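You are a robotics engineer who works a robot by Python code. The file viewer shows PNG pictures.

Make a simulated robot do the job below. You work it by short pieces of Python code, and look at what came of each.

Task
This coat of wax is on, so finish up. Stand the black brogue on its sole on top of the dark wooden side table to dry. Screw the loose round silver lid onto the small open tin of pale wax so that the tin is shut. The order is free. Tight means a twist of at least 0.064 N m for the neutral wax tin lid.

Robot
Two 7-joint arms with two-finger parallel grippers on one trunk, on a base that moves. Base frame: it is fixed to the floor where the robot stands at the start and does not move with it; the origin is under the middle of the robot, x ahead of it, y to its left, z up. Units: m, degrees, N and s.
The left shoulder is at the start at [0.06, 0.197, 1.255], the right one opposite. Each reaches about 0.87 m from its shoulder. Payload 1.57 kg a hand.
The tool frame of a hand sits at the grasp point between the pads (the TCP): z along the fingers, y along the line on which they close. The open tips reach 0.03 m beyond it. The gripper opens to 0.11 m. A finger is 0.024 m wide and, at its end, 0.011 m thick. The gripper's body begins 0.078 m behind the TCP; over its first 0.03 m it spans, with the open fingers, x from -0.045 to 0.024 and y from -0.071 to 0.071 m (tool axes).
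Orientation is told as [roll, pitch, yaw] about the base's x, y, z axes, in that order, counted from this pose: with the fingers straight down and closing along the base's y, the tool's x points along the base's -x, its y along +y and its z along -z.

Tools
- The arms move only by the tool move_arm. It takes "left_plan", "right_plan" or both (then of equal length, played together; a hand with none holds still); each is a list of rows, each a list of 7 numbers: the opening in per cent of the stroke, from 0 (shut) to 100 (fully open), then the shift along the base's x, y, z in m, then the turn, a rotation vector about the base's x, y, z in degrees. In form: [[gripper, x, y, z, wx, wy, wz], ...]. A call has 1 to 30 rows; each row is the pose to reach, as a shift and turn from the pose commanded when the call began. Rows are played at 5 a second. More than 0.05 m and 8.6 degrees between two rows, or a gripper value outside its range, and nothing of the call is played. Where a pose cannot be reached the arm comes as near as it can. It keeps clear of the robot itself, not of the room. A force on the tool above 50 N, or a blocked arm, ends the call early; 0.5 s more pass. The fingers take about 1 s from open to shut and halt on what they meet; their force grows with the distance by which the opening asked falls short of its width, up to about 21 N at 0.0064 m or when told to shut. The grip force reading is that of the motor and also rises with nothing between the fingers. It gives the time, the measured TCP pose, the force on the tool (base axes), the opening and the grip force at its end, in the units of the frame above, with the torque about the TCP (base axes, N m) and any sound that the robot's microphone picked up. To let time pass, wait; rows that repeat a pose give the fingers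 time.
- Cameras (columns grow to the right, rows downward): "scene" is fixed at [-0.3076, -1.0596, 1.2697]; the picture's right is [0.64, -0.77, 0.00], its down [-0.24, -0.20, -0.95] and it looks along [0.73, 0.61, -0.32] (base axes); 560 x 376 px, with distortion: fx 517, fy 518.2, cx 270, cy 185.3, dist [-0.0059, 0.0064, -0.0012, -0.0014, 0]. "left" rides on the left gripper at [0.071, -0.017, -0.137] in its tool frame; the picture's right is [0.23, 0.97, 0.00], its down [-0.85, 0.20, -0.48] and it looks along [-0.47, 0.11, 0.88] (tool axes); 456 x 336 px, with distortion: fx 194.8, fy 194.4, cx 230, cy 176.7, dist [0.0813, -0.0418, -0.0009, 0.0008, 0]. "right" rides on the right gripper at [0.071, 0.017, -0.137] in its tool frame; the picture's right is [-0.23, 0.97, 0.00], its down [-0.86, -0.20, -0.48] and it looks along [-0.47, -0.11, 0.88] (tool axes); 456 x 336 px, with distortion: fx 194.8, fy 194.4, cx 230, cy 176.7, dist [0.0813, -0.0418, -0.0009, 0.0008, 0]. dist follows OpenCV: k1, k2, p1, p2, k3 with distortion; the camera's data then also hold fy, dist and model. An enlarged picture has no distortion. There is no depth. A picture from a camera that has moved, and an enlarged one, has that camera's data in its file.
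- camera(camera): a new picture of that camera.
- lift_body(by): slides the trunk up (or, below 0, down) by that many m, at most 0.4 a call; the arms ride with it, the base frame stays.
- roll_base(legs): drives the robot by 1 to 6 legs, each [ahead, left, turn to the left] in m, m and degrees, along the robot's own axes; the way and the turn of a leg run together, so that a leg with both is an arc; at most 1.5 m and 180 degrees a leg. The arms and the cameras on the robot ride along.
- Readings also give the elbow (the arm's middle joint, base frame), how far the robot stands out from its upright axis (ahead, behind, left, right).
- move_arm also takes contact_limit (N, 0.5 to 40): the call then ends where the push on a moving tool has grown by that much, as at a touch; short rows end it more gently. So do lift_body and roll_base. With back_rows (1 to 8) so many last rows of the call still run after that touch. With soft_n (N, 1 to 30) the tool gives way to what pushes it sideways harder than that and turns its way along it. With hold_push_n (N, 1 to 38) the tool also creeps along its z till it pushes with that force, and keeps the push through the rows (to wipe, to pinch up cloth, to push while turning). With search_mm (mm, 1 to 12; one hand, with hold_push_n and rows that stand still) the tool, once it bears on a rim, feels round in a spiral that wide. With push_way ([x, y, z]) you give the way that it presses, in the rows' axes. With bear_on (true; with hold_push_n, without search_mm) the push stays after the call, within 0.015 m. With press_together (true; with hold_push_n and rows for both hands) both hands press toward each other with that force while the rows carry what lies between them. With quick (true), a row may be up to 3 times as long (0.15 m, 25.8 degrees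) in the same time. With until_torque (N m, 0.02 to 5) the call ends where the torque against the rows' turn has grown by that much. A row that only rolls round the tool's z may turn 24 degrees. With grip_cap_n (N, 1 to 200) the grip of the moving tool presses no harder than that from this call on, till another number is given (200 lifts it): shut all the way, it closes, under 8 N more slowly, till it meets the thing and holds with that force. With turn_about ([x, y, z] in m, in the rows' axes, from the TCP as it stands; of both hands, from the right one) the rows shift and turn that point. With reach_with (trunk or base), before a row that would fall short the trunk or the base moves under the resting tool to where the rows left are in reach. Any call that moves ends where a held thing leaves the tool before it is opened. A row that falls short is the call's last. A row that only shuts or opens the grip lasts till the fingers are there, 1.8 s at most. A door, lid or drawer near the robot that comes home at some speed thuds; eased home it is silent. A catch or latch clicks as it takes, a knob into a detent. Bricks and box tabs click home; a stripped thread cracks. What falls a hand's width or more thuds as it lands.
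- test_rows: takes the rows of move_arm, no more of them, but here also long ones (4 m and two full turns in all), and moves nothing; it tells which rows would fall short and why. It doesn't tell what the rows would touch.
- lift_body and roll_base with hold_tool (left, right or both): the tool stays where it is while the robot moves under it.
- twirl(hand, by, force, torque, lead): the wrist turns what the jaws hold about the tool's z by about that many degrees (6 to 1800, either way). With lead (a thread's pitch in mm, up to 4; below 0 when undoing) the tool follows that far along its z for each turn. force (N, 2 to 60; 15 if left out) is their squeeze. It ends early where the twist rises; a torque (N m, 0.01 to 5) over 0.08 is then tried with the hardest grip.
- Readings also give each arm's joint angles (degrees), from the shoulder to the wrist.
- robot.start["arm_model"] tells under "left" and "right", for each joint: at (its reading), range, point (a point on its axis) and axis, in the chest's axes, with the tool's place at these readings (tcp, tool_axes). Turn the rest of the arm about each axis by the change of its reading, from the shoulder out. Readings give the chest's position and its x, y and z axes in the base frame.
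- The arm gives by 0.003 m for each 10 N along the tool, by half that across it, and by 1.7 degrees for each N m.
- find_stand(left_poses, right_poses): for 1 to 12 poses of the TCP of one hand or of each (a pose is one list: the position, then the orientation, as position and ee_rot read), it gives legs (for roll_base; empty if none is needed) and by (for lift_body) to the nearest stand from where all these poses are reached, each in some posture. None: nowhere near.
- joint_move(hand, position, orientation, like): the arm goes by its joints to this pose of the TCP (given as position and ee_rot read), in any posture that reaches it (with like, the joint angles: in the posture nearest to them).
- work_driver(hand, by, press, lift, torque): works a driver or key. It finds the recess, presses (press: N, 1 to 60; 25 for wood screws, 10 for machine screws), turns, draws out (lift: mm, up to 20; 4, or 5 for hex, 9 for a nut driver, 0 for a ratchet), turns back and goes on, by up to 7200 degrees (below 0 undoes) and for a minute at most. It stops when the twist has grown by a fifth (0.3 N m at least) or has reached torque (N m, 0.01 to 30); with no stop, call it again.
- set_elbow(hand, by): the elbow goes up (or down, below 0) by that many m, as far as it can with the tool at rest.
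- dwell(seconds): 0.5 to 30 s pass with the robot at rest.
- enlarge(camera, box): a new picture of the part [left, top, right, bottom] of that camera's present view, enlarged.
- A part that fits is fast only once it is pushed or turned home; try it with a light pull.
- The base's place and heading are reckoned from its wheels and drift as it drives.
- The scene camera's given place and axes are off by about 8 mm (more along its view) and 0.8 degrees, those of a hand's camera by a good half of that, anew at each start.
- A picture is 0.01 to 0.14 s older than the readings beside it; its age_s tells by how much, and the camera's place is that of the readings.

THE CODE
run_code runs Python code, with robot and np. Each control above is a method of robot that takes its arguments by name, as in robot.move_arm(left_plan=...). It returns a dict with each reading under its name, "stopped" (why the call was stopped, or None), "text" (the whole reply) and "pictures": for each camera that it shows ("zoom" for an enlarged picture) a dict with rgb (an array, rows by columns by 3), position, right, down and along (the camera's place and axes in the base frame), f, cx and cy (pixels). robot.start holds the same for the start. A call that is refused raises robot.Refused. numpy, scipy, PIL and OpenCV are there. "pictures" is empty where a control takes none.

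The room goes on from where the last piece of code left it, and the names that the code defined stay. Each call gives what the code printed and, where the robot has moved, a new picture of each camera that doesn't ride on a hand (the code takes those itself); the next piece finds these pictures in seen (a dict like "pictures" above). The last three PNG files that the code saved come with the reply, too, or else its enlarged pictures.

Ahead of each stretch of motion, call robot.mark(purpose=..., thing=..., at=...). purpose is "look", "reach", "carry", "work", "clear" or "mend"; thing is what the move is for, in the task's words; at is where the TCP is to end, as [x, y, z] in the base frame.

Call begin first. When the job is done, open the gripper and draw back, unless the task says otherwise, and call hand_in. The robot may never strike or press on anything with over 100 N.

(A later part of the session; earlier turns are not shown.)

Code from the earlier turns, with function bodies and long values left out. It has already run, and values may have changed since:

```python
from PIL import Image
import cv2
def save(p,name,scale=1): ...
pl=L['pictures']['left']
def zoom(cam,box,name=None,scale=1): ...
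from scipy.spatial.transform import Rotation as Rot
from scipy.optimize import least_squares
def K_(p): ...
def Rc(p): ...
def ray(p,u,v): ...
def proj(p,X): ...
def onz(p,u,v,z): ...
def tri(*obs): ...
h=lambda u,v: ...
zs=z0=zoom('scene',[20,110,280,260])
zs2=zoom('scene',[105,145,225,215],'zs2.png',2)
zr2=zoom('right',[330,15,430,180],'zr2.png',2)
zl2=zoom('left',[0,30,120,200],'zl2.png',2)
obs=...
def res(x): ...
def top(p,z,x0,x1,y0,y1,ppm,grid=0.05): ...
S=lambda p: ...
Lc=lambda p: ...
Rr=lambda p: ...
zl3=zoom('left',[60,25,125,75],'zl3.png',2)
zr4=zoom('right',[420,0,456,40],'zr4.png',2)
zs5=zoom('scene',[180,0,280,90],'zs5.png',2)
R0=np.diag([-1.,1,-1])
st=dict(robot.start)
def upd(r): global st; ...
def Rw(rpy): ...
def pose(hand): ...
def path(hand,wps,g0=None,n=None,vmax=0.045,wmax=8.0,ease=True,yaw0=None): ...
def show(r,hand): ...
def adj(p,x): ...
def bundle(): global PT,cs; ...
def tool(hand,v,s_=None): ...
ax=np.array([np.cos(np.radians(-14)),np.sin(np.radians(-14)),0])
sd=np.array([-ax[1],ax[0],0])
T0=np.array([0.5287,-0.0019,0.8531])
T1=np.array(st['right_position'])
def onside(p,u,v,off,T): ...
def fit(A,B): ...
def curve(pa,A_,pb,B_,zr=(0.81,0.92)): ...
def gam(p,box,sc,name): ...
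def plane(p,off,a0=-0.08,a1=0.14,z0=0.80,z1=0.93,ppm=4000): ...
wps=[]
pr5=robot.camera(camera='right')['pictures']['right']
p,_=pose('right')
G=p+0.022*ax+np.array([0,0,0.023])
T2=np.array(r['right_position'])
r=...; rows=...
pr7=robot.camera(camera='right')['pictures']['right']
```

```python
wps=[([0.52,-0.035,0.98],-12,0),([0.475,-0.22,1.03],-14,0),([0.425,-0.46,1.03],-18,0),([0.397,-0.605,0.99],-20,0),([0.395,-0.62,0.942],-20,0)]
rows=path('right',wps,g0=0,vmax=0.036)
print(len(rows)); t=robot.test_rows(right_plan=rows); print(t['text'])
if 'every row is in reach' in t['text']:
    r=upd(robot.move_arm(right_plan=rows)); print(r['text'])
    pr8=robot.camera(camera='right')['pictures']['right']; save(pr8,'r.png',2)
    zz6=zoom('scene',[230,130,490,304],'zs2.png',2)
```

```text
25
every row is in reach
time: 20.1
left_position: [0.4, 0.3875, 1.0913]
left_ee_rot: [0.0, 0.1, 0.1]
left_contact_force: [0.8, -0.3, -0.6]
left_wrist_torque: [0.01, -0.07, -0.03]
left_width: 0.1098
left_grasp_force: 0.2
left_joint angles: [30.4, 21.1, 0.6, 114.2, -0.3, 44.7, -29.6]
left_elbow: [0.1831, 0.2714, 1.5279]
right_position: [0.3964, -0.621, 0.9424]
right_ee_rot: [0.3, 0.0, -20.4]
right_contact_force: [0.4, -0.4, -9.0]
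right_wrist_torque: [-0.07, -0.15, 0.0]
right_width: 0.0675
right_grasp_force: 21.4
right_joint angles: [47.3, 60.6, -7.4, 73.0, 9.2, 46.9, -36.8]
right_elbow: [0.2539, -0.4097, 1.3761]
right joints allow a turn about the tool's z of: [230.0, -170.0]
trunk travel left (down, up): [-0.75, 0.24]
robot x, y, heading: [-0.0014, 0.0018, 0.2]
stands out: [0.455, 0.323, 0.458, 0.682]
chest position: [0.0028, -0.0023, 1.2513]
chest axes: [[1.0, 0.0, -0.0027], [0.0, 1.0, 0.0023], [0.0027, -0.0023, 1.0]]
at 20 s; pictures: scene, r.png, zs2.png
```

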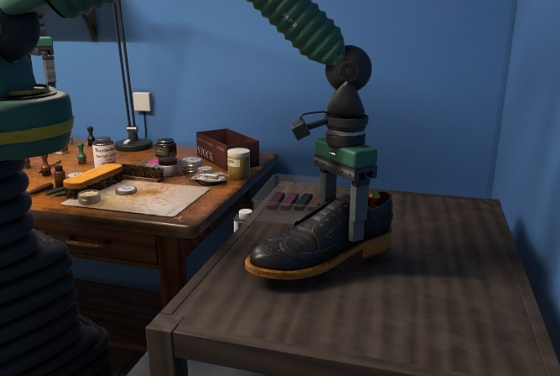

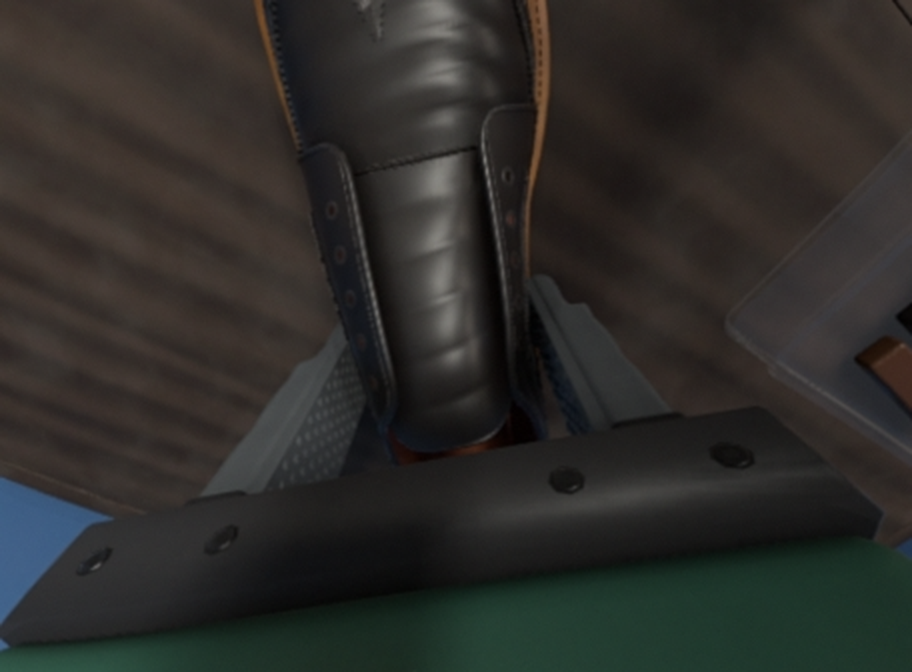

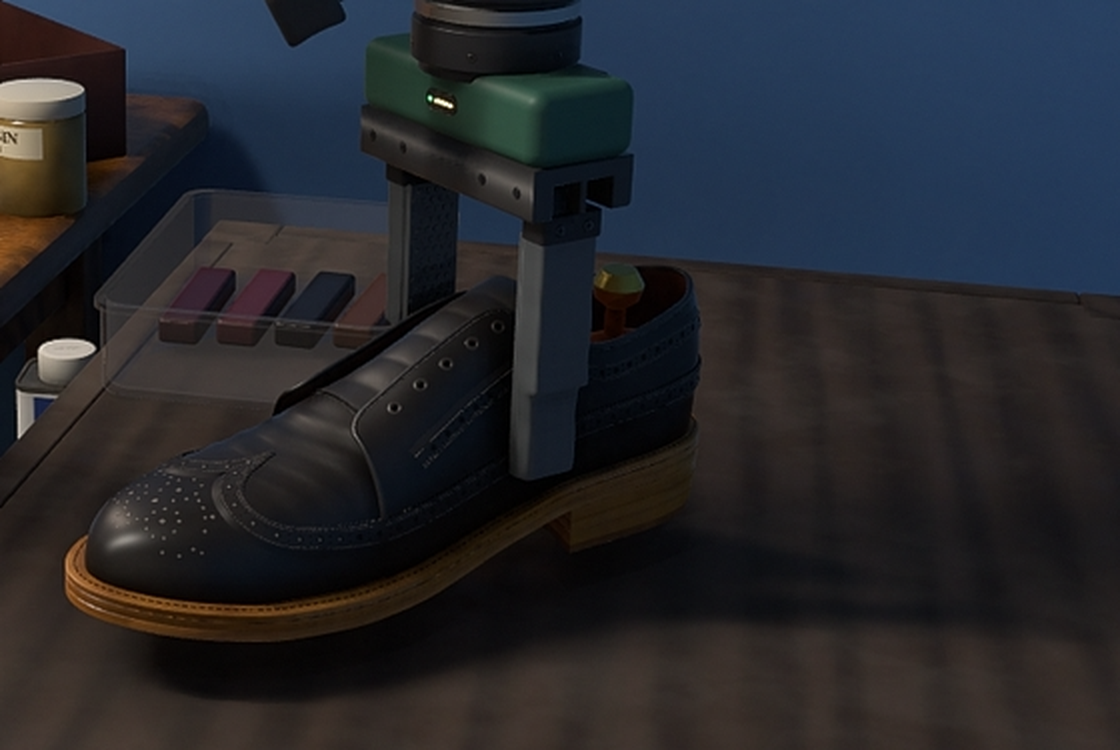

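```python
rows=[[0,0,0,-0.004*i,0,0,0] for i in range(1,9)]
r=upd(robot.move_arm(right_plan=rows,contact_limit=7)); show(r,'right')
zz7=zoom('scene',[230,130,490,304],'zs2.png',2)
# left hand's view of lid and tin, now that the shoe is gone
zl4=zoom('left',[50,20,130,140],'zl1.png',2)
zs6=zoom('scene',[70,165,150,215],'zs1.png',2)
```

```text
stopped stopped in row 8 (right hand): the force on the tool changed by as much as was asked; the commanded pose now lies on the row's line, as far along as the tool got t 22.2
  position [0.3989, -0.6214, 0.9216]
  ee_rot [0.3, 0.2, -20.5]
  contact_force [1.6, 1.3, -4.9]
  wrist_torque [-0.08, 0.02, -0.07]
  width 0.0675
  grasp_force 21.0
  joint angles [47.4, 63.8, -7.2, 71.0, 9.2, 45.9, -36.5]
  elbow [0.255, -0.4181, 1.3602]
at 22 s; pictures: scene, zs2.png, zl1.png, zs1.png
```

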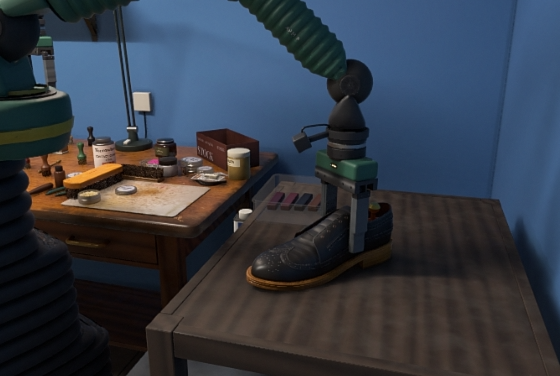

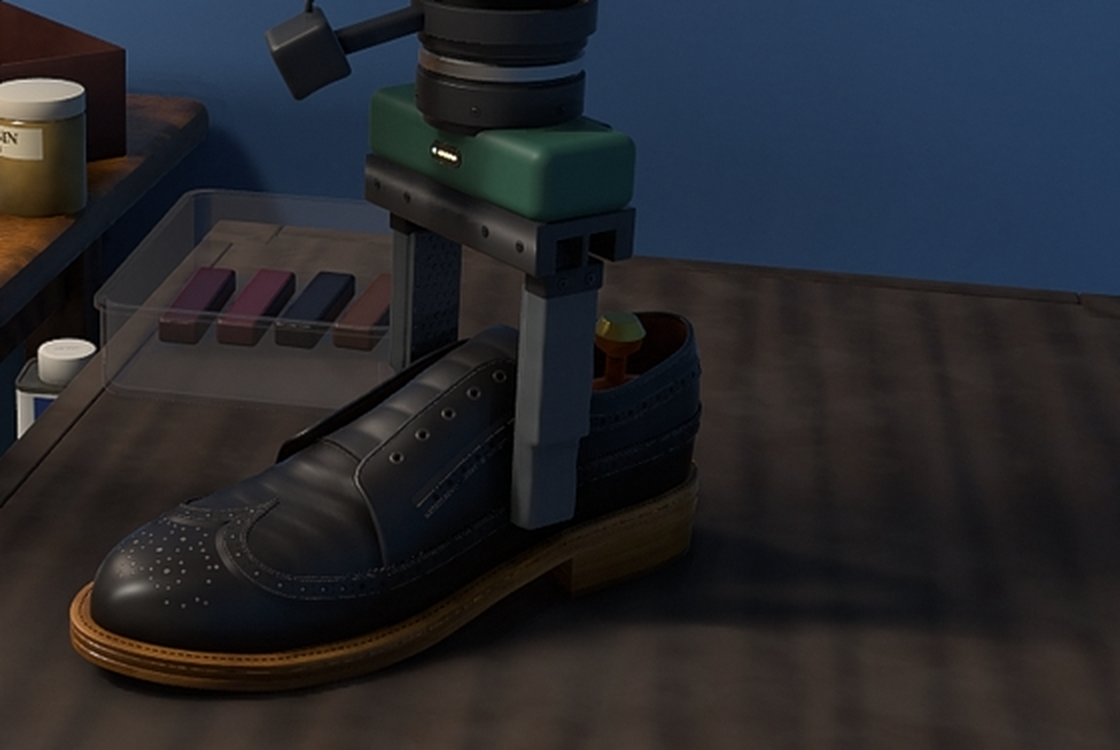

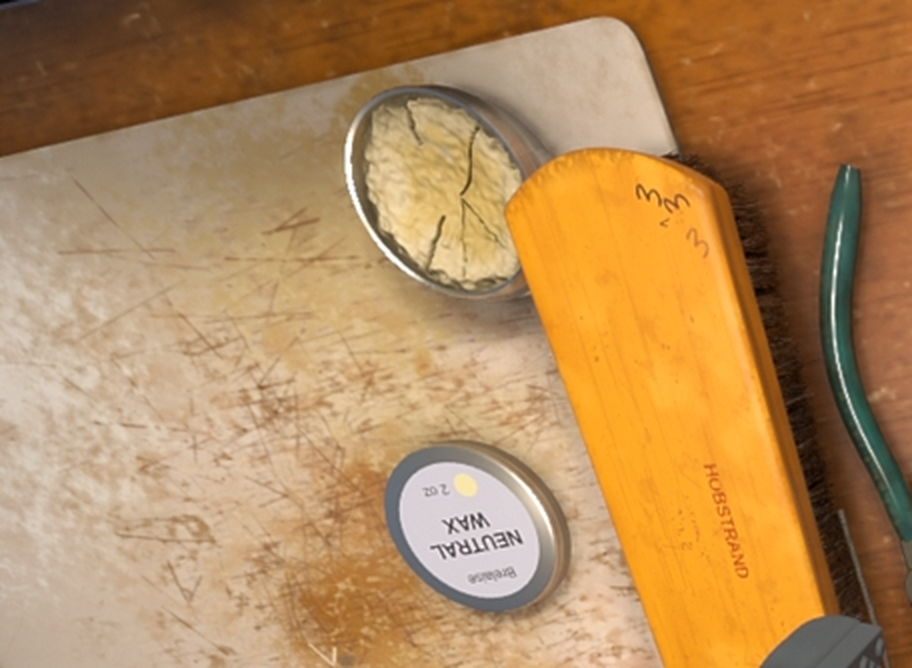

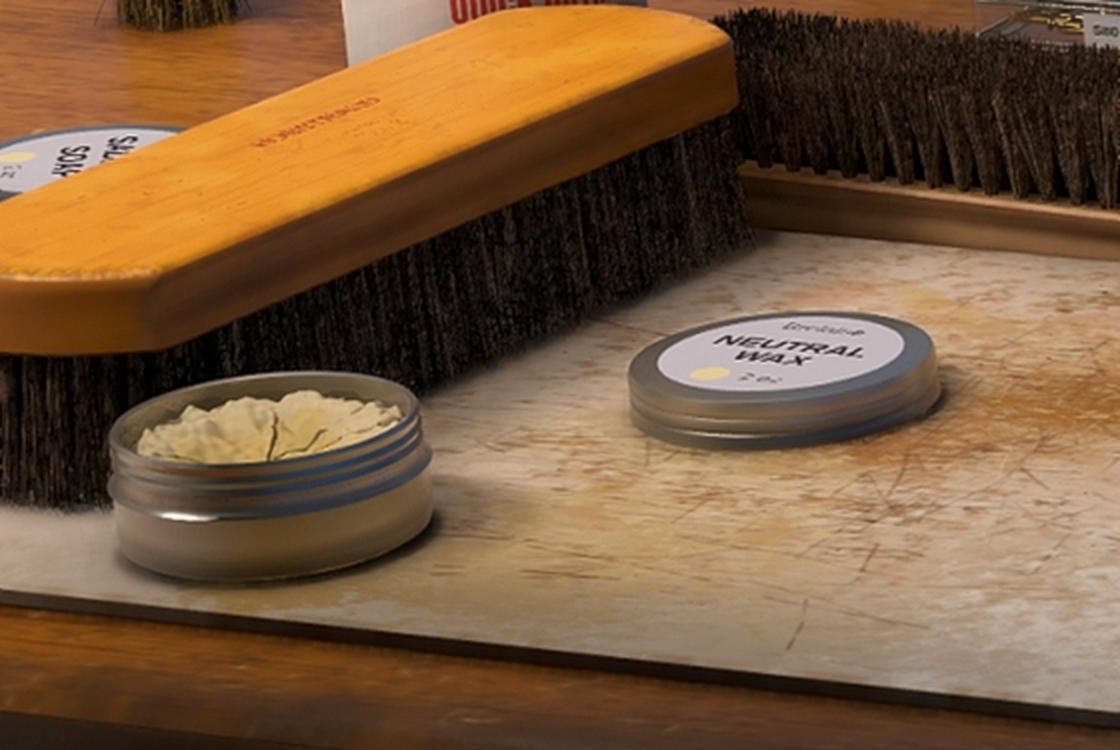

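```python
p,e=pose('right')
robot.mark(purpose='clear',thing='black brogue',at=[0.39,-0.55,1.10])
rows=[[0,0,0,-0.0015,0,0,0],[90,0,0,-0.0015,0,0,0]]
rows+=path('right',[(p+[0,0,0.085],e[2],100),([0.39,-0.55,1.10],-15,100)],g0=90)
r=upd(robot.move_arm(right_plan=rows)); show(r,'right')
zz8=zoom('scene',[230,130,490,304],'zs2.png',2)
# known finger corners refine the scene camera
s0=robot.start
known=[('s',zs5,692,645,tool('right',(0.012,-0.055,0.03),s0),3),('s',zs5,790,637,tool('right',(-0.012,-0.066,0.03),s0),3),
       ('s',zs5,352,614,tool('right',(0.012,0.055,0.03),s0),3),('s',zs5,424,607,tool('right',(-0.012,0.055,0.03),s0),3)]
for k in known: print(k[2:4],proj(S(k[1]),k[4])*2+.5)
obs['dot'].append(('s',zs6,710,373)); obs['dot'].append(('r',pr5,709,14)); obs['lid'].append(('s',zs6,782,350)); obs['lid'].append(('r',pr5,720,73))
obs['crack']=[('l',zl3,418,392),('r',zr4,520,208),('s',zs6,276,425)]
bundle()
for n in ('lid','dot','tin','crack','matL','matR','tc'): print(n,PT[n])
for k in known: print(k[2:4],proj(S(k[1]),k[4])*2+.5)
```

```text
stopped None t 24.8
  position [0.3878, -0.5464, 1.1001]
  ee_rot [0.0, -0.1, -14.4]
  contact_force [-0.4, -0.3, 0.5]
  wrist_torque [0.02, -0.02, 0.0]
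  width 0.1102
  grasp_force 0.1
  joint angles [41.3, 34.0, -7.8, 91.2, 5.2, 55.0, -36.1]
  elbow [0.2106, -0.3347, 1.4896]
(692, 645) [[686.7807 675.0774]]
(790, 637) [[791.287  668.9508]]
(352, 614) [[357.9608 643.727 ]]
(424, 607) [[428.2562 635.4422]]
[[-0.0043  0.0072 -0.0008]
 [-0.0009 -0.0013  0.0009]
 [ 0.0032 -0.002   0.0096]] [[-0.5787  0.1299 -0.2562]
 [-0.0109 -0.1304 -0.0673]
 [-0.1187 -0.1379  0.1945]] 0.8812434162266031
lid [0.4706 0.1258 0.8168]
dot [0.4543 0.127  0.8153]
tin [0.3629 0.1339 0.8281]
crack [0.3642 0.136  0.8195]
matL [0.306  0.179  0.8042]
matR [ 0.4343 -0.117   0.8042]
tc [ 0.7106 -0.2341  0.8498]
(692, 645) [[684.2355 644.9684]]
(790, 637) [[788.8911 639.2344]]
(352, 614) [[355.6142 615.8931]]
(424, 607) [[426.0525 608.1622]]
at 25 s; pictures: scene, zs2.png
```

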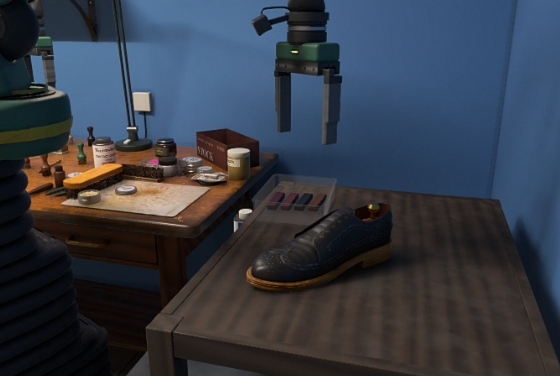

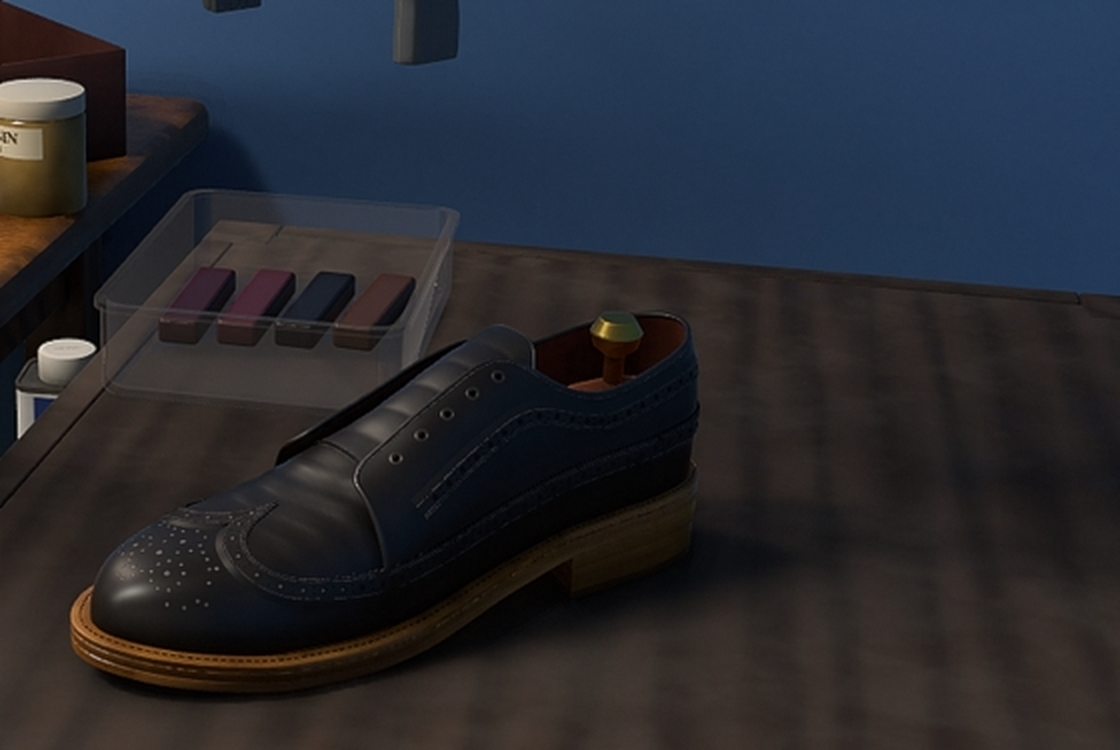

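```python
p,e=pose('left')
def rowto(P,yaw,g=65,hand='left'):
    p,e=pose(hand); return [g,*map(float,np.array(P)-p),0,0,float(yaw-e[2])]
for y0 in (110,130,140):
    rows=[rowto([0.44,0.25,1.02],y0/2),rowto([0.465,0.126,0.92],y0),rowto([0.47,0.126,0.836],y0),rowto([0.363,0.134,0.88],y0),rowto([0.363,0.134,0.85],y0)]
    rows+=[rowto([0.378,0.107,0.85],y) for y in range(y0-45,-240,-45)]
    print(y0,robot.test_rows(left_plan=rows)['text'])
```

```text
110 every row is in reach
130 every row is in reach
140 every row is in reach
at 25 s; pictures: scene
```

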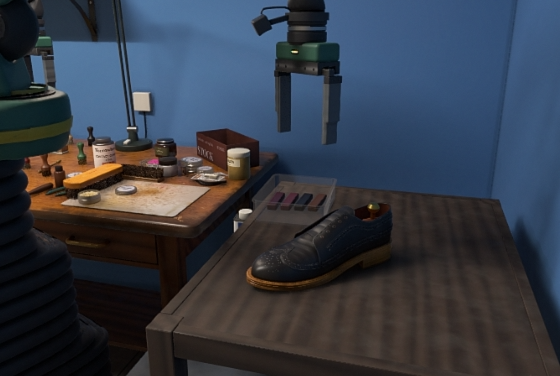

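```python
robot.mark(purpose='reach',thing='loose round silver lid',at=[0.47,0.126,0.836])
rows=path('left',[([0.44,0.23,1.02],65,85),([0.468,0.126,0.915],120,68)],wmax=8.2)
print(len(rows))
r=upd(robot.move_arm(left_plan=rows)); print(r['text'])
sA=dict(st)
pl2=robot.camera(camera='left')['pictures']['left']; save(pl2,'l.png',2)
zs7=zoom('scene',[60,140,165,210],'zs1.png',2)
```

```text
17
time: 27.6
left_position: [0.4115, 0.3033, 1.0516]
left_ee_rot: [0.4, 0.4, 40.4]
left_contact_force: [0.2, 0.0, -0.6]
left_wrist_torque: [-0.03, 0.0, -0.01]
left_width: 0.0956
left_grasp_force: 0.0
left_joint angles: [11.0, 23.8, -5.7, 120.0, 3.4, 36.8, 21.4]
left_elbow: [0.2121, 0.2327, 1.5221]
right_position: [0.385, -0.5441, 1.1002]
right_ee_rot: [-0.1, -0.2, -14.4]
right_contact_force: [-0.3, -0.1, 0.4]
right_wrist_torque: [-0.02, -0.01, -0.01]
right_width: 0.1102
right_grasp_force: 0.1
right_joint angles: [41.3, 34.3, -7.8, 90.8, 5.3, 55.2, -36.1]
right_elbow: [0.2105, -0.3323, 1.4866]
left joints allow a turn about the tool's z of: [250.0, -180.0]
the left forearm leant on something, up to 38 N
trunk travel left (down, up): [-0.748, 0.242]
robot x, y, heading: [0.0009, 0.0035, 0.0]
stands out: [0.466, 0.324, 0.36, 0.616]
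chest position: [-0.0021, 0.0031, 1.2513]
chest axes: [[1.0, 0.0005, 0.0019], [-0.0005, 1.0, -0.0023], [-0.0019, 0.0023, 1.0]]
hardest press of base, trunk or arm so far: 38 N
stops so far: 1
stopped in row 8 (left hand): the arm was blocked; the commanded pose is now the measured one
at 28 s; hardest press of base, trunk or arm so far: 38 N; pictures: scene, l.png, zs1.png
```

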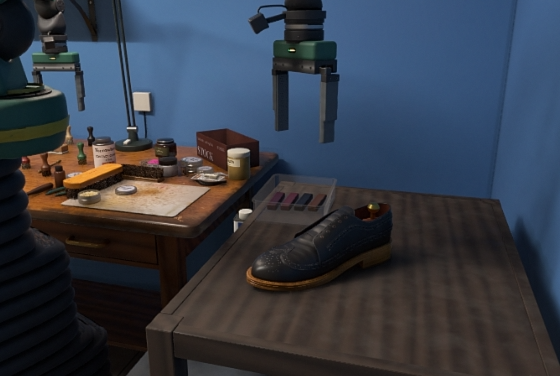

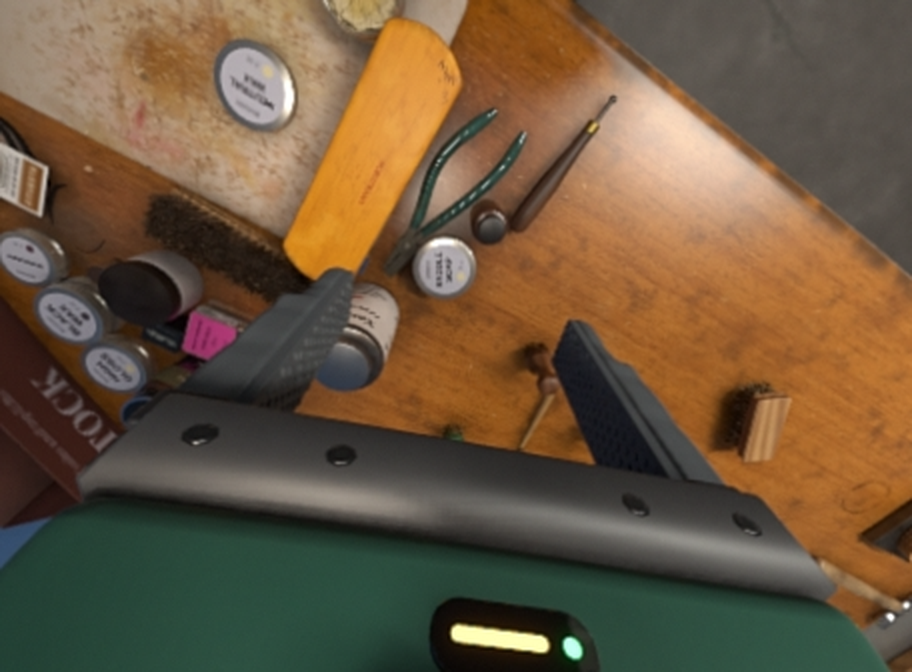

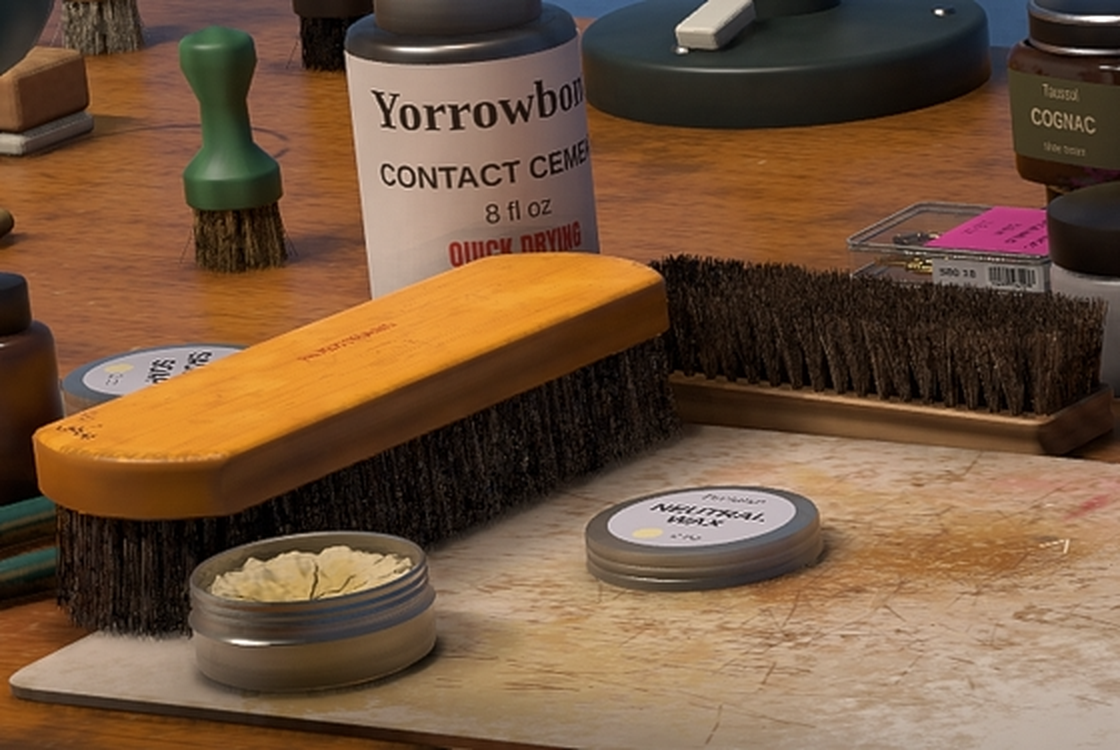

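```python
a=robot.start['pictures']['scene']['rgb']; b=seen['scene']['rgb']
Image.fromarray(np.hstack([a[:170,:200],b[:170,:200]])).resize((1600,680),Image.LANCZOS).save('t1.png')
z_=zoom('scene',[0,0,240,160],'zs1.png',2)
r=robot.camera(camera='right'); save(r['pictures']['right'],'r.png',2)
print(onz(S(zs),246,100,0.82))
```

```text
[0.7926 0.5313 0.82  ]
at 28 s; hardest press of base, trunk or arm so far: 38 N; pictures: t1.png, zs1.png, r.png
```

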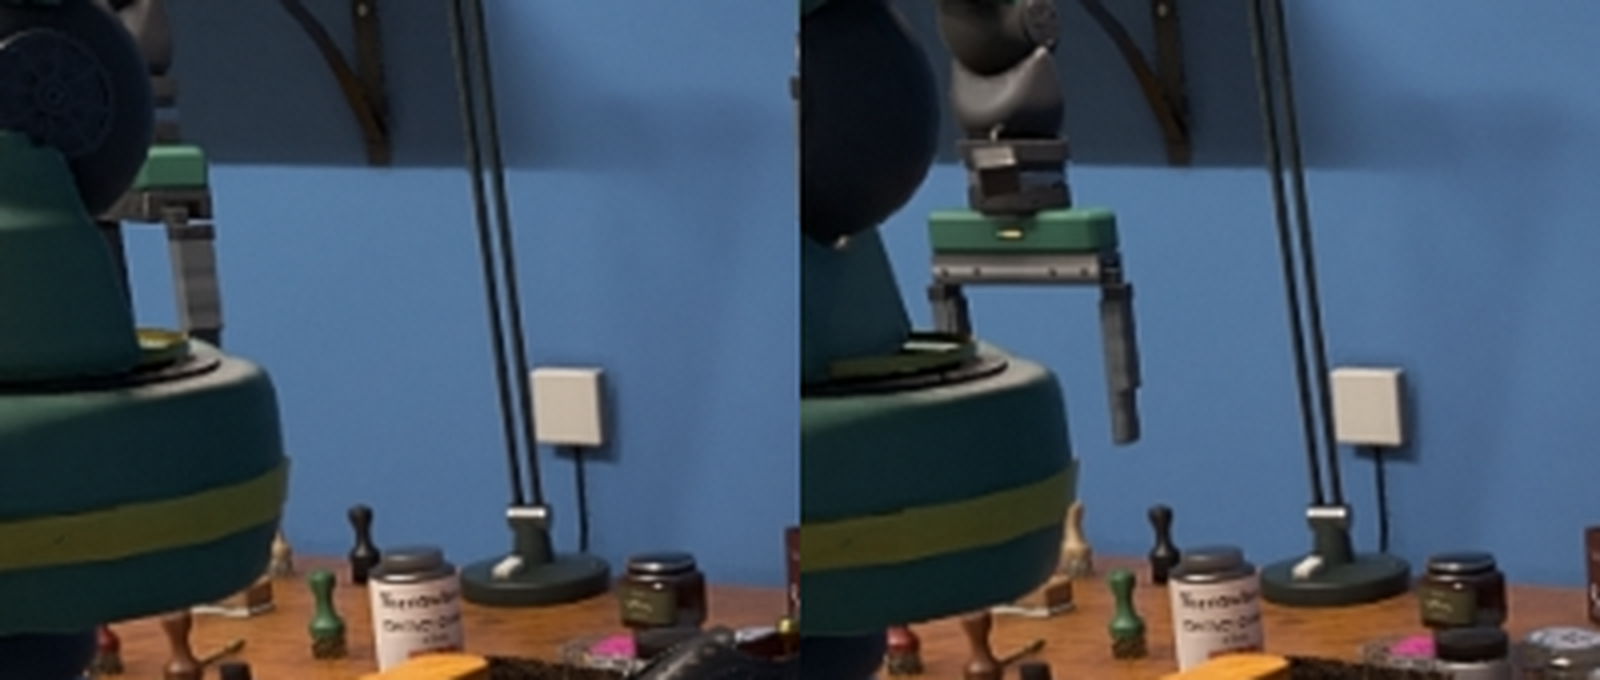

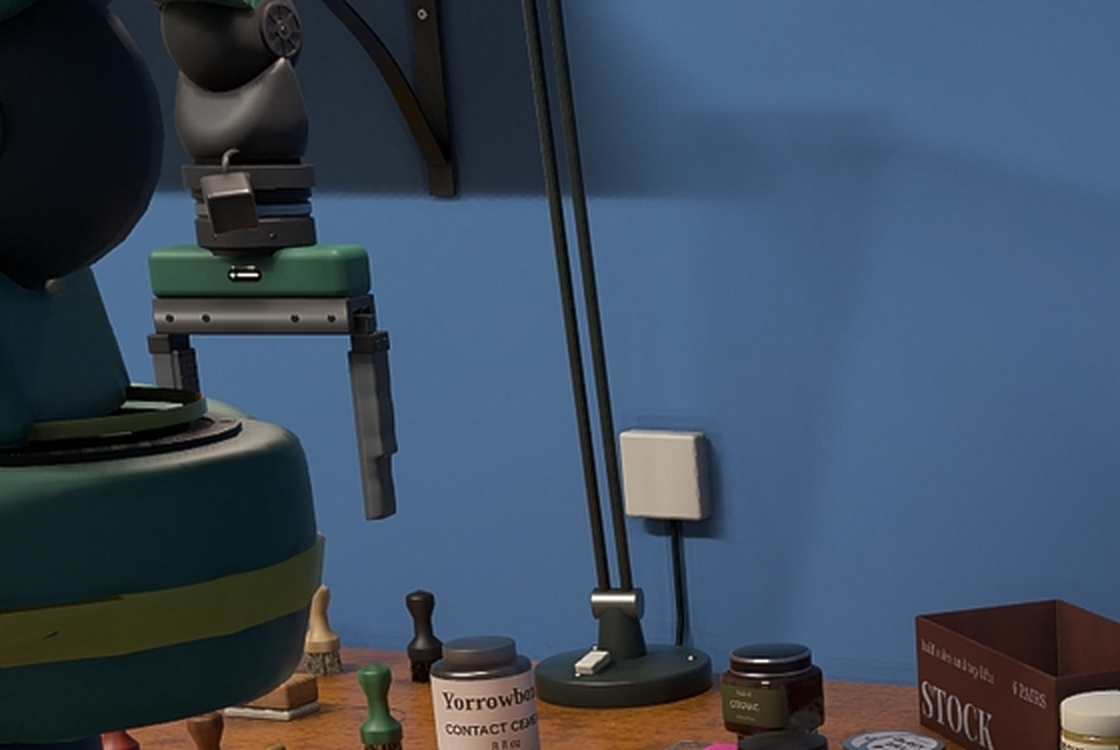

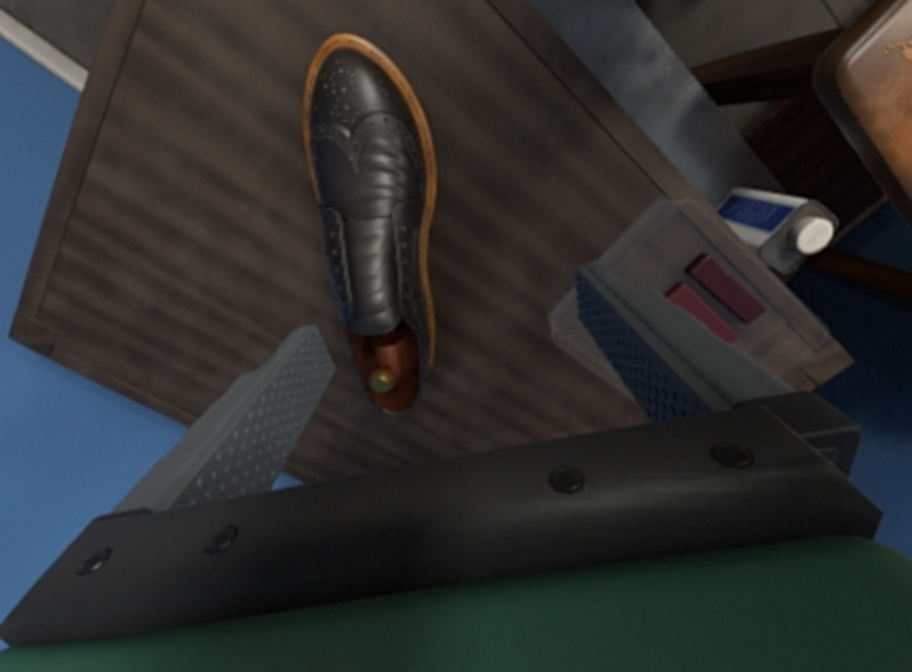

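```python
robot.mark(purpose='mend',thing='left forearm',at=[0.403,0.345,1.068])
rows=path('left',[([0.403,0.345,1.068],40.4,87)],n=3)
r=upd(robot.move_arm(left_plan=rows)); print(r['text'])
def path6(hand,P,rpy,g=100,n=None):
    p0,e0=pose(hand); rv=(Rw(rpy)*Rw(e0).inv()).as_rotvec(degrees=True); d=np.array(P)-p0
    N=n or int(np.ceil(max(np.linalg.norm(d)/0.045,np.linalg.norm(rv)/8.0)))+2
    a=min(0.5,2/N); tt=np.linspace(0,1,2001); v=np.minimum(1,np.minimum(tt,1-tt)/a+0.1); c=np.r_[0,np.cumsum((v[1:]+v[:-1])/2)]; t=np.interp(np.arange(1,N+1)/N,tt,c/c[-1])
    return [[g,*map(float,d*k),*map(float,rv*k)] for k in t]
rows=path6('right',[0.39,-0.40,1.21],[70,0,-10])
t=robot.test_rows(right_plan=rows); print(t['text'])
if 'every row is in reach' in t['text']:
    robot.mark(purpose='look',thing='obstacle over the desk',at=[0.39,-0.40,1.21])
    r=upd(robot.move_arm(right_plan=rows)); print(r['text'])
    pr9=robot.camera(camera='right')['pictures']['right']; save(pr9,'r.png',2)
```

```text
time: 29.4
left_position: [0.4032, 0.3422, 1.0691]
left_ee_rot: [0.0, -0.3, 40.4]
left_contact_force: [-0.4, 0.1, 0.7]
left_wrist_torque: [-0.02, -0.02, -0.01]
left_width: 0.0956
left_grasp_force: 0.0
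left_joint angles: [17.1, 21.5, -6.7, 119.2, 4.0, 39.3, 13.8]
left_elbow: [0.1982, 0.2469, 1.5315]
right_position: [0.3861, -0.547, 1.0998]
right_ee_rot: [0.0, -0.1, -14.4]
right_contact_force: [-0.7, -0.1, -0.1]
right_wrist_torque: [0.02, -0.01, 0.0]
right_width: 0.1102
right_grasp_force: 0.0
right_joint angles: [41.4, 34.0, -7.8, 91.1, 5.3, 55.2, -36.2]
right_elbow: [0.2073, -0.3364, 1.4919]
left joints allow a turn about the tool's z of: [240.0, -190.0]
the left forearm leant on something, up to 15 N
trunk travel left (down, up): [-0.748, 0.242]
robot x, y, heading: [0.0008, 0.0037, 0.0]
stands out: [0.458, 0.323, 0.399, 0.619]
chest position: [0.0026, 0.0006, 1.2512]
chest axes: [[1.0, 0.0008, -0.0017], [-0.0008, 1.0, 0.0007], [0.0017, -0.0007, 1.0]]
hardest press of base, trunk or arm so far: 38 N
stops so far: 1
every row is in reach
time: 32.1
left_position: [0.4056, 0.3417, 1.0689]
left_ee_rot: [0.0, -0.2, 40.4]
left_contact_force: [0.4, -0.3, -0.8]
left_wrist_torque: [0.0, 0.01, 0.02]
left_width: 0.0956
left_grasp_force: 0.1
left_joint angles: [17.2, 21.6, -6.7, 119.0, 4.0, 39.3, 13.8]
left_elbow: [0.1983, 0.2458, 1.5291]
right_position: [0.3935, -0.3981, 1.2103]
right_ee_rot: [69.8, 0.1, -10.0]
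right_contact_force: [0.0, -0.5, 0.1]
right_wrist_torque: [0.04, -0.02, -0.01]
right_width: 0.1102
right_grasp_force: 0.0
right_joint angles: [62.2, 45.2, 10.0, 81.1, 40.0, 106.8, -49.3]
right_elbow: [0.1786, -0.4073, 1.4471]
right joints allow a turn about the tool's z of: [230.0, -200.0]
trunk travel left (down, up): [-0.748, 0.242]
robot x, y, heading: [0.0008, 0.0037, 0.0]
stands out: [0.459, 0.323, 0.399, 0.675]
chest position: [0.0029, 0.0003, 1.2512]
chest axes: [[1.0, 0.0007, -0.002], [-0.0007, 1.0, 0.001], [0.002, -0.001, 1.0]]
hardest press of base, trunk or arm so far: 38 N
stops so far: 1
at 32 s; hardest press of base, trunk or arm so far: 38 N; pictures: scene, r.png
```

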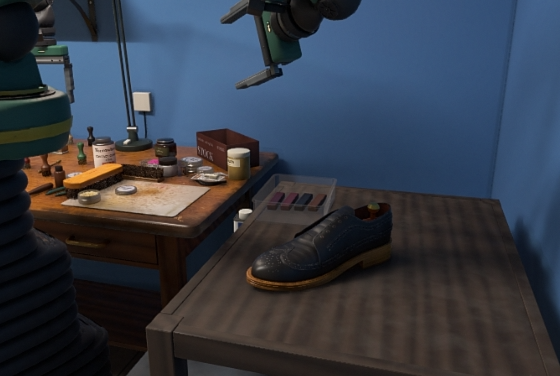

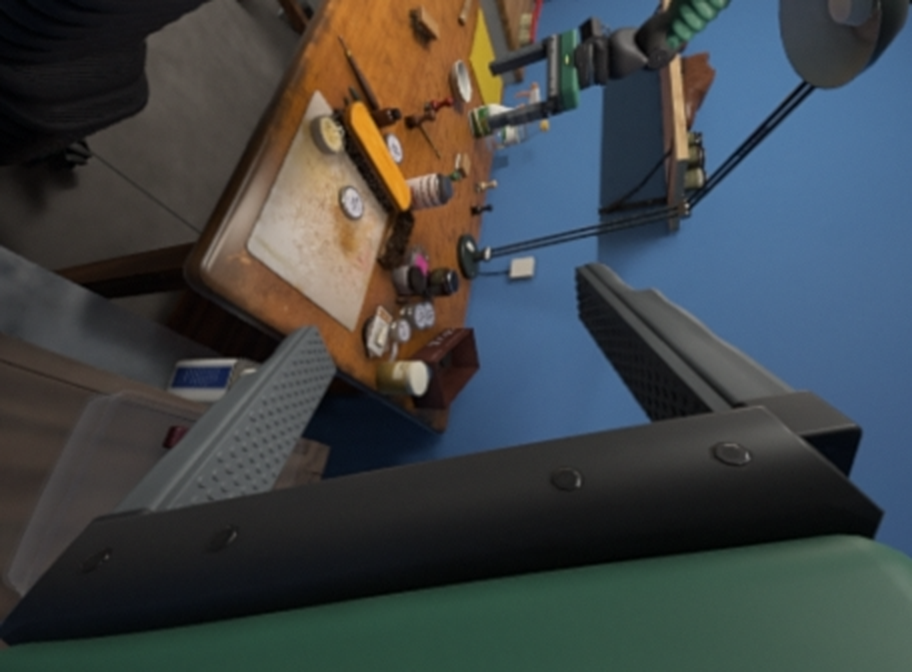

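```python
zr9=zoom('right',[320,0,456,100],'zr1.png',2)
c=Rr(pr9); sc=S(robot.start['pictures']['scene'])
base=tri((c,*h(487,254)),(S(z_),*h(617,602))); print('pivot',base)
# stem: plane through the scene camera, cut by the right camera's rays
o,r1=ray(S(z_),*h(614,590)); _,r2=ray(S(z_),*h(542,0)); nrm=np.cross(r1,r2)
for uv in [(500,251),(590,231),(686,209)]:
    o2,r_=ray(c,*h(*uv)); P=o2+r_*((o-o2)@nrm)/(r_@nrm); print(uv,P)
J=P; d=(J-base[0]); d[2]=0; d/=np.linalg.norm(d); print('dir',d)
n2=np.array([-d[1],d[0],0])
for uv in [(810,86),(830,87),(780,20),(850,15),(905,20)]:
    o2,r_=ray(c,*h(*uv)); P=o2+r_*((J-o2)@n2)/(r_@n2); print(uv,P,r_,o2)
```

```text
pivot (array([0.8065, 0.5547, 0.8728]), [0.0006, 0.0006])
(500, 251) [0.8033 0.555  0.9142]
(590, 231) [0.7642 0.5125 1.1734]
(686, 209) [0.7317 0.4765 1.3774]
dir [-0.6911 -0.7227  0.    ]
(810, 86) [0.48   0.2132 1.4776] [0.2286 0.9351 0.2707] [ 0.3065 -0.4969  1.2721]
(830, 87) [0.4883 0.2219 1.502 ] [0.2343 0.9259 0.2962] [ 0.3065 -0.4969  1.2721]
(780, 20) [0.3868 0.1158 1.4129] [0.1268 0.9667 0.2222] [ 0.3065 -0.4969  1.2721]
(850, 15) [0.3984 0.1278 1.479 ] [0.1383 0.9401 0.3114] [ 0.3065 -0.4969  1.2721]
(905, 20) [0.4132 0.1433 1.5389] [0.1521 0.9123 0.3803] [ 0.3065 -0.4969  1.2721]
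at 32 s; hardest press of base, trunk or arm so far: 38 N; pictures: zr1.png
```

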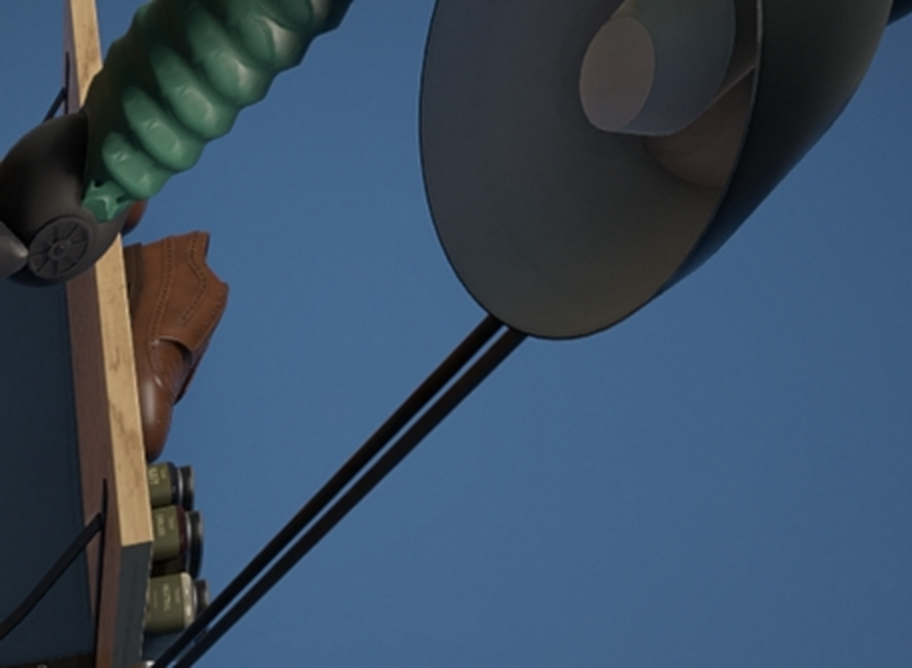

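```python
rim=[(437,0),(424,60),(420,120),(428,200),(455,275),(500,322),(560,339),(620,322),(680,268),(725,190),(752,110),(761,30)]
cz=Rr(zr9); rays=[ray(cz,*h(*q)) for q in rim]
def fitrim(lat):
    def rr(x):
        C=J+d*x[0]+n2*lat; C[2]=x[1]; n=np.array([x[3],x[4],1.]); n/=np.linalg.norm(n); out=[]
        for o,r_ in rays:
            P=o+r_*((C-o)@n)/(r_@n); out.append(np.linalg.norm(P-C)-x[2])
        return np.r_[np.array(out)/0.002/x[2]*0.09,x[3]/0.5,x[4]/0.5]
    s=least_squares(rr,[0.48,1.45,0.09,0,0]); x=s.x; C=J+d*x[0]+n2*lat; C[2]=x[1]; n=np.array([x[3],x[4],1.]); n/=np.linalg.norm(n)
    return C,x[2],n,s.cost
am=robot.start['arm_model']['left']
def fk(q,chest):
    pts=[np.array(p,float) for p in am['point']]+[np.array(am['tcp'],float)]; axs=[np.array(a,float) for a in am['axis']]; Rt=np.array(am['tool_axes']).T
    for i in range(7):
        Rm=Rot.from_rotvec(axs[i]/np.linalg.norm(axs[i])*np.radians(q[i]-am['at'][i])).as_matrix()
        for j in range(i+1,8): pts[j]=pts[i]+Rm@(pts[j]-pts[i])
        for j in range(i+1,7): axs[j]=Rm@axs[j]
        Rt=Rm@Rt
    return np.array(pts)+chest,Rt
def segd(P,A,B):
    t=np.clip((P-A)@(B-A)/((B-A)@(B-A)),0,1); return np.linalg.norm(P-(A+t[:,None]*(B-A)),axis=1)
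def rimpts(C,R,n):
    u=np.cross(n,[0,1,0]);u/=np.linalg.norm(u);v=np.cross(n,u); a=np.linspace(0,2*np.pi,90)[:,None]; return C+R*(np.cos(a)*u+np.sin(a)*v)
pc,_=fk(sA['left_joint angles'],np.array(sA['chest position']))
for lat in (-0.03,-0.015,0,0.015,0.03):
    C,R_,n,cost=fitrim(lat); RP=rimpts(C,R_,n); dd=segd(RP,pc[3],pc[5]); print(lat,C,round(R_,3),n,round(cost,1),'lowest',RP[:,2].min().round(3),'forearm axis to rim at the touch',dd.min().round(3),RP[dd.argmin()])
zc=zoom('scene',[0,40,180,200],'zs1.png',2)
```

```text
-0.03 [0.3966 0.1694 1.468 ] 0.081 [-0.1425  0.3244  0.9351] 0.4 lowest 1.439 forearm axis to rim at the touch 0.063 [0.3422 0.2231 1.4411]
-0.015 [0.3932 0.1441 1.4606] 0.078 [-0.1425  0.3244  0.9351] 0.4 lowest 1.433 forearm axis to rim at the touch 0.08 [0.3494 0.2026 1.4336]
0 [0.3897 0.1188 1.4532] 0.075 [-0.1425  0.3244  0.9351] 0.4 lowest 1.427 forearm axis to rim at the touch 0.1 [0.3567 0.1805 1.4267]
0.015 [0.3863 0.0935 1.4457] 0.072 [-0.1425  0.3244  0.9351] 0.4 lowest 1.42 forearm axis to rim at the touch 0.123 [0.3592 0.1549 1.4203]
0.03 [0.3829 0.0683 1.4383] 0.069 [-0.1425  0.3244  0.9351] 0.4 lowest 1.414 forearm axis to rim at the touch 0.148 [0.3614 0.1288 1.414 ]
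at 32 s; hardest press of base, trunk or arm so far: 38 N; pictures: zs1.png
```

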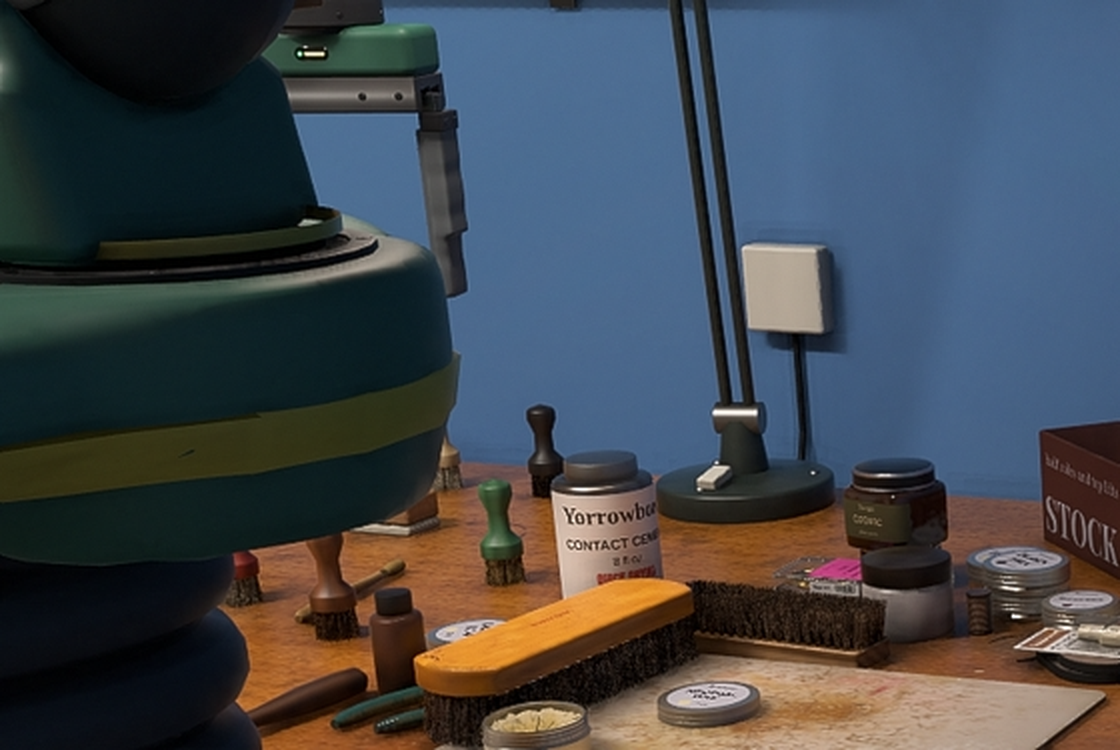

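```python
C,R_,n,_=fitrim(-0.04); RP=rimpts(C,R_,n); print(C,R_)
print('bottle top',tri((S(zc),*h(393,592)),(Lc(pl),*h(373,187))))
print('cement top',tri((S(zc),*h(601,460)),(Lc(pl),*h(345,370))))
o,r_=ray(S(zc),*h(460,360)); A=np.array([0.06,-0.197]); dd=r_[:2]/np.linalg.norm(r_[:2]); v=A-o[:2]; print('drum radius',abs(v[0]*dd[1]-v[1]*dd[0]))
o,r_=ray(S(zc),*h(150,562)); print('chest bottom',o+r_*((v@dd-0.09)/np.linalg.norm(r_[:2])))
def ik(P,yaw,q0,chest):
    Rd=Rw([0,0,yaw]).as_matrix()@R0
    def f(q):
        pts,Rt=fk(q,chest); return np.r_[(pts[-1]-P)*100,Rot.from_matrix(Rt@Rd.T).as_rotvec()*30,(q[2]-q0[2])*0.05]
    return least_squares(f,q0).x
q=np.array(st['left_joint angles']); ch=np.array(st['chest position'])-[0,0,0.15]
for P,y in [([0.405,0.342,0.919],40),([0.435,0.24,0.935],80),([0.468,0.126,0.915],120),([0.47,0.126,0.836],120),([0.42,0.13,0.88],120),([0.363,0.134,0.875],120),([0.363,0.134,0.85],120),([0.378,0.107,0.85],60),([0.378,0.107,0.95],60)]:
    q=ik(np.array(P),y,q,ch); pts,_=fk(q,ch); print(P,q.round(0),pts[3].round(3),'axis to shade',min(segd(RP,pts[3],pts[5]).min(),segd(RP,pts[1],pts[3]).min()).round(3))
```

```text
[0.3989 0.1862 1.473 ] 0.08302575955948947
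bottle top (array([0.3798, 0.311 , 0.8658]), [0.001, 0.001])
cement top (array([0.5307, 0.3138, 0.9195]), [0.0014, 0.0014])
drum radius 0.08952760702803625
chest bottom [ 0.0052 -0.2762  1.0634]
[0.405, 0.342, 0.919] [ 17.  22.  -7. 118.   4.  40.  14.] [0.202 0.245 1.377] axis to shade 0.145
[0.435, 0.24, 0.935] [  1.  21.  -7. 117.   3.  43.  70.] [0.202 0.203 1.381] axis to shade 0.133
[0.468, 0.126, 0.915] [-15.  28.  -7. 109.   5.  43. 126.] [0.232 0.154 1.36 ] axis to shade 0.135
[0.47, 0.126, 0.836] [-15.  39.  -7. 109.   8.  32. 123.] [0.276 0.142 1.322] axis to shade 0.151
[0.42, 0.13, 0.88] [-16.  27.  -7. 121.   6.  33. 126.] [0.225 0.153 1.365] axis to shade 0.137
[0.363, 0.134, 0.875] [-18.  21.  -7. 134.   5.  26. 127.] [0.197 0.157 1.381] axis to shade 0.147
[0.363, 0.134, 0.85] [-18.  25.  -7. 134.   8.  21. 124.] [0.218 0.15  1.368] axis to shade 0.14
[0.378, 0.107, 0.85] [-22.  27.  -7. 129.   8.  24.  69.] [0.224 0.136 1.362] axis to shade 0.144
[0.378, 0.107, 0.95] [-22.  12.  -7. 127.   2.  42.  74.] [0.152 0.164 1.399] axis to shade 0.16
at 32 s; hardest press of base, trunk or arm so far: 38 N; pictures: none, as the robot has not moved
```

```python
robot.mark(purpose='reach',thing='loose round silver lid',at=[0.47,0.126,0.836])
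r=upd(robot.lift_body(by=-0.15)); print(r['stopped'],r['left_position'],r['left_elbow'],r['right_position'],r['chest position'])
if not r['stopped']:
    rows=path('left',[([0.43,0.24,0.935],80,78),([0.468,0.128,0.915],120,68)],wmax=8.2)
    t=robot.test_rows(left_plan=rows); print(len(rows),t['text'])
    if 'every row is in reach' in t['text']:
        r=upd(robot.move_arm(left_plan=rows)); print(r['text'])
sB=dict(st)
pl3=robot.camera(camera='left')['pictures']['left']; save(pl3,'l.png',2)
pr10=robot.camera(camera='right')['pictures']['right']; save(pr10,'r.png',2)
```

```text
None [0.4042, 0.3423, 0.9189] [0.2001, 0.2453, 1.3801] [0.3923, -0.399, 1.059] [0.0026, -0.0015, 1.1035]
12 every row is in reach
time: 38.2
left_position: [0.4675, 0.1299, 0.914]
left_ee_rot: [0.2, 0.0, 120.2]
left_contact_force: [-0.1, 0.0, -0.1]
left_wrist_torque: [0.03, 0.01, -0.01]
left_width: 0.0741
left_grasp_force: 0.0
left_joint angles: [-23.7, 28.9, -17.6, 109.5, 12.8, 43.4, 119.0]
left_elbow: [0.2314, 0.1353, 1.3584]
right_position: [0.3927, -0.3995, 1.0585]
right_ee_rot: [69.8, 0.1, -10.0]
right_contact_force: [-1.1, -0.3, 0.1]
right_wrist_torque: [0.02, 0.0, 0.03]
right_width: 0.1102
right_grasp_force: 0.1
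right_joint angles: [61.9, 45.1, 9.6, 81.5, 40.1, 106.7, -49.7]
right_elbow: [0.181, -0.4076, 1.2998]
left joints allow a turn about the tool's z of: [350.0, -40.0]
trunk travel left (down, up): [-0.598, 0.392]
robot x, y, heading: [0.0008, 0.0037, 0.0]
stands out: [0.542, 0.323, 0.305, 0.675]
chest position: [0.0022, -0.0016, 1.1038]
chest axes: [[1.0, 0.0007, -0.002], [-0.0007, 1.0, 0.0019], [0.002, -0.0019, 1.0]]
hardest press of base, trunk or arm so far: 38 N
stops so far: 1
at 38 s; hardest press of base, trunk or arm so far: 38 N; pictures: scene, l.png, r.png
```

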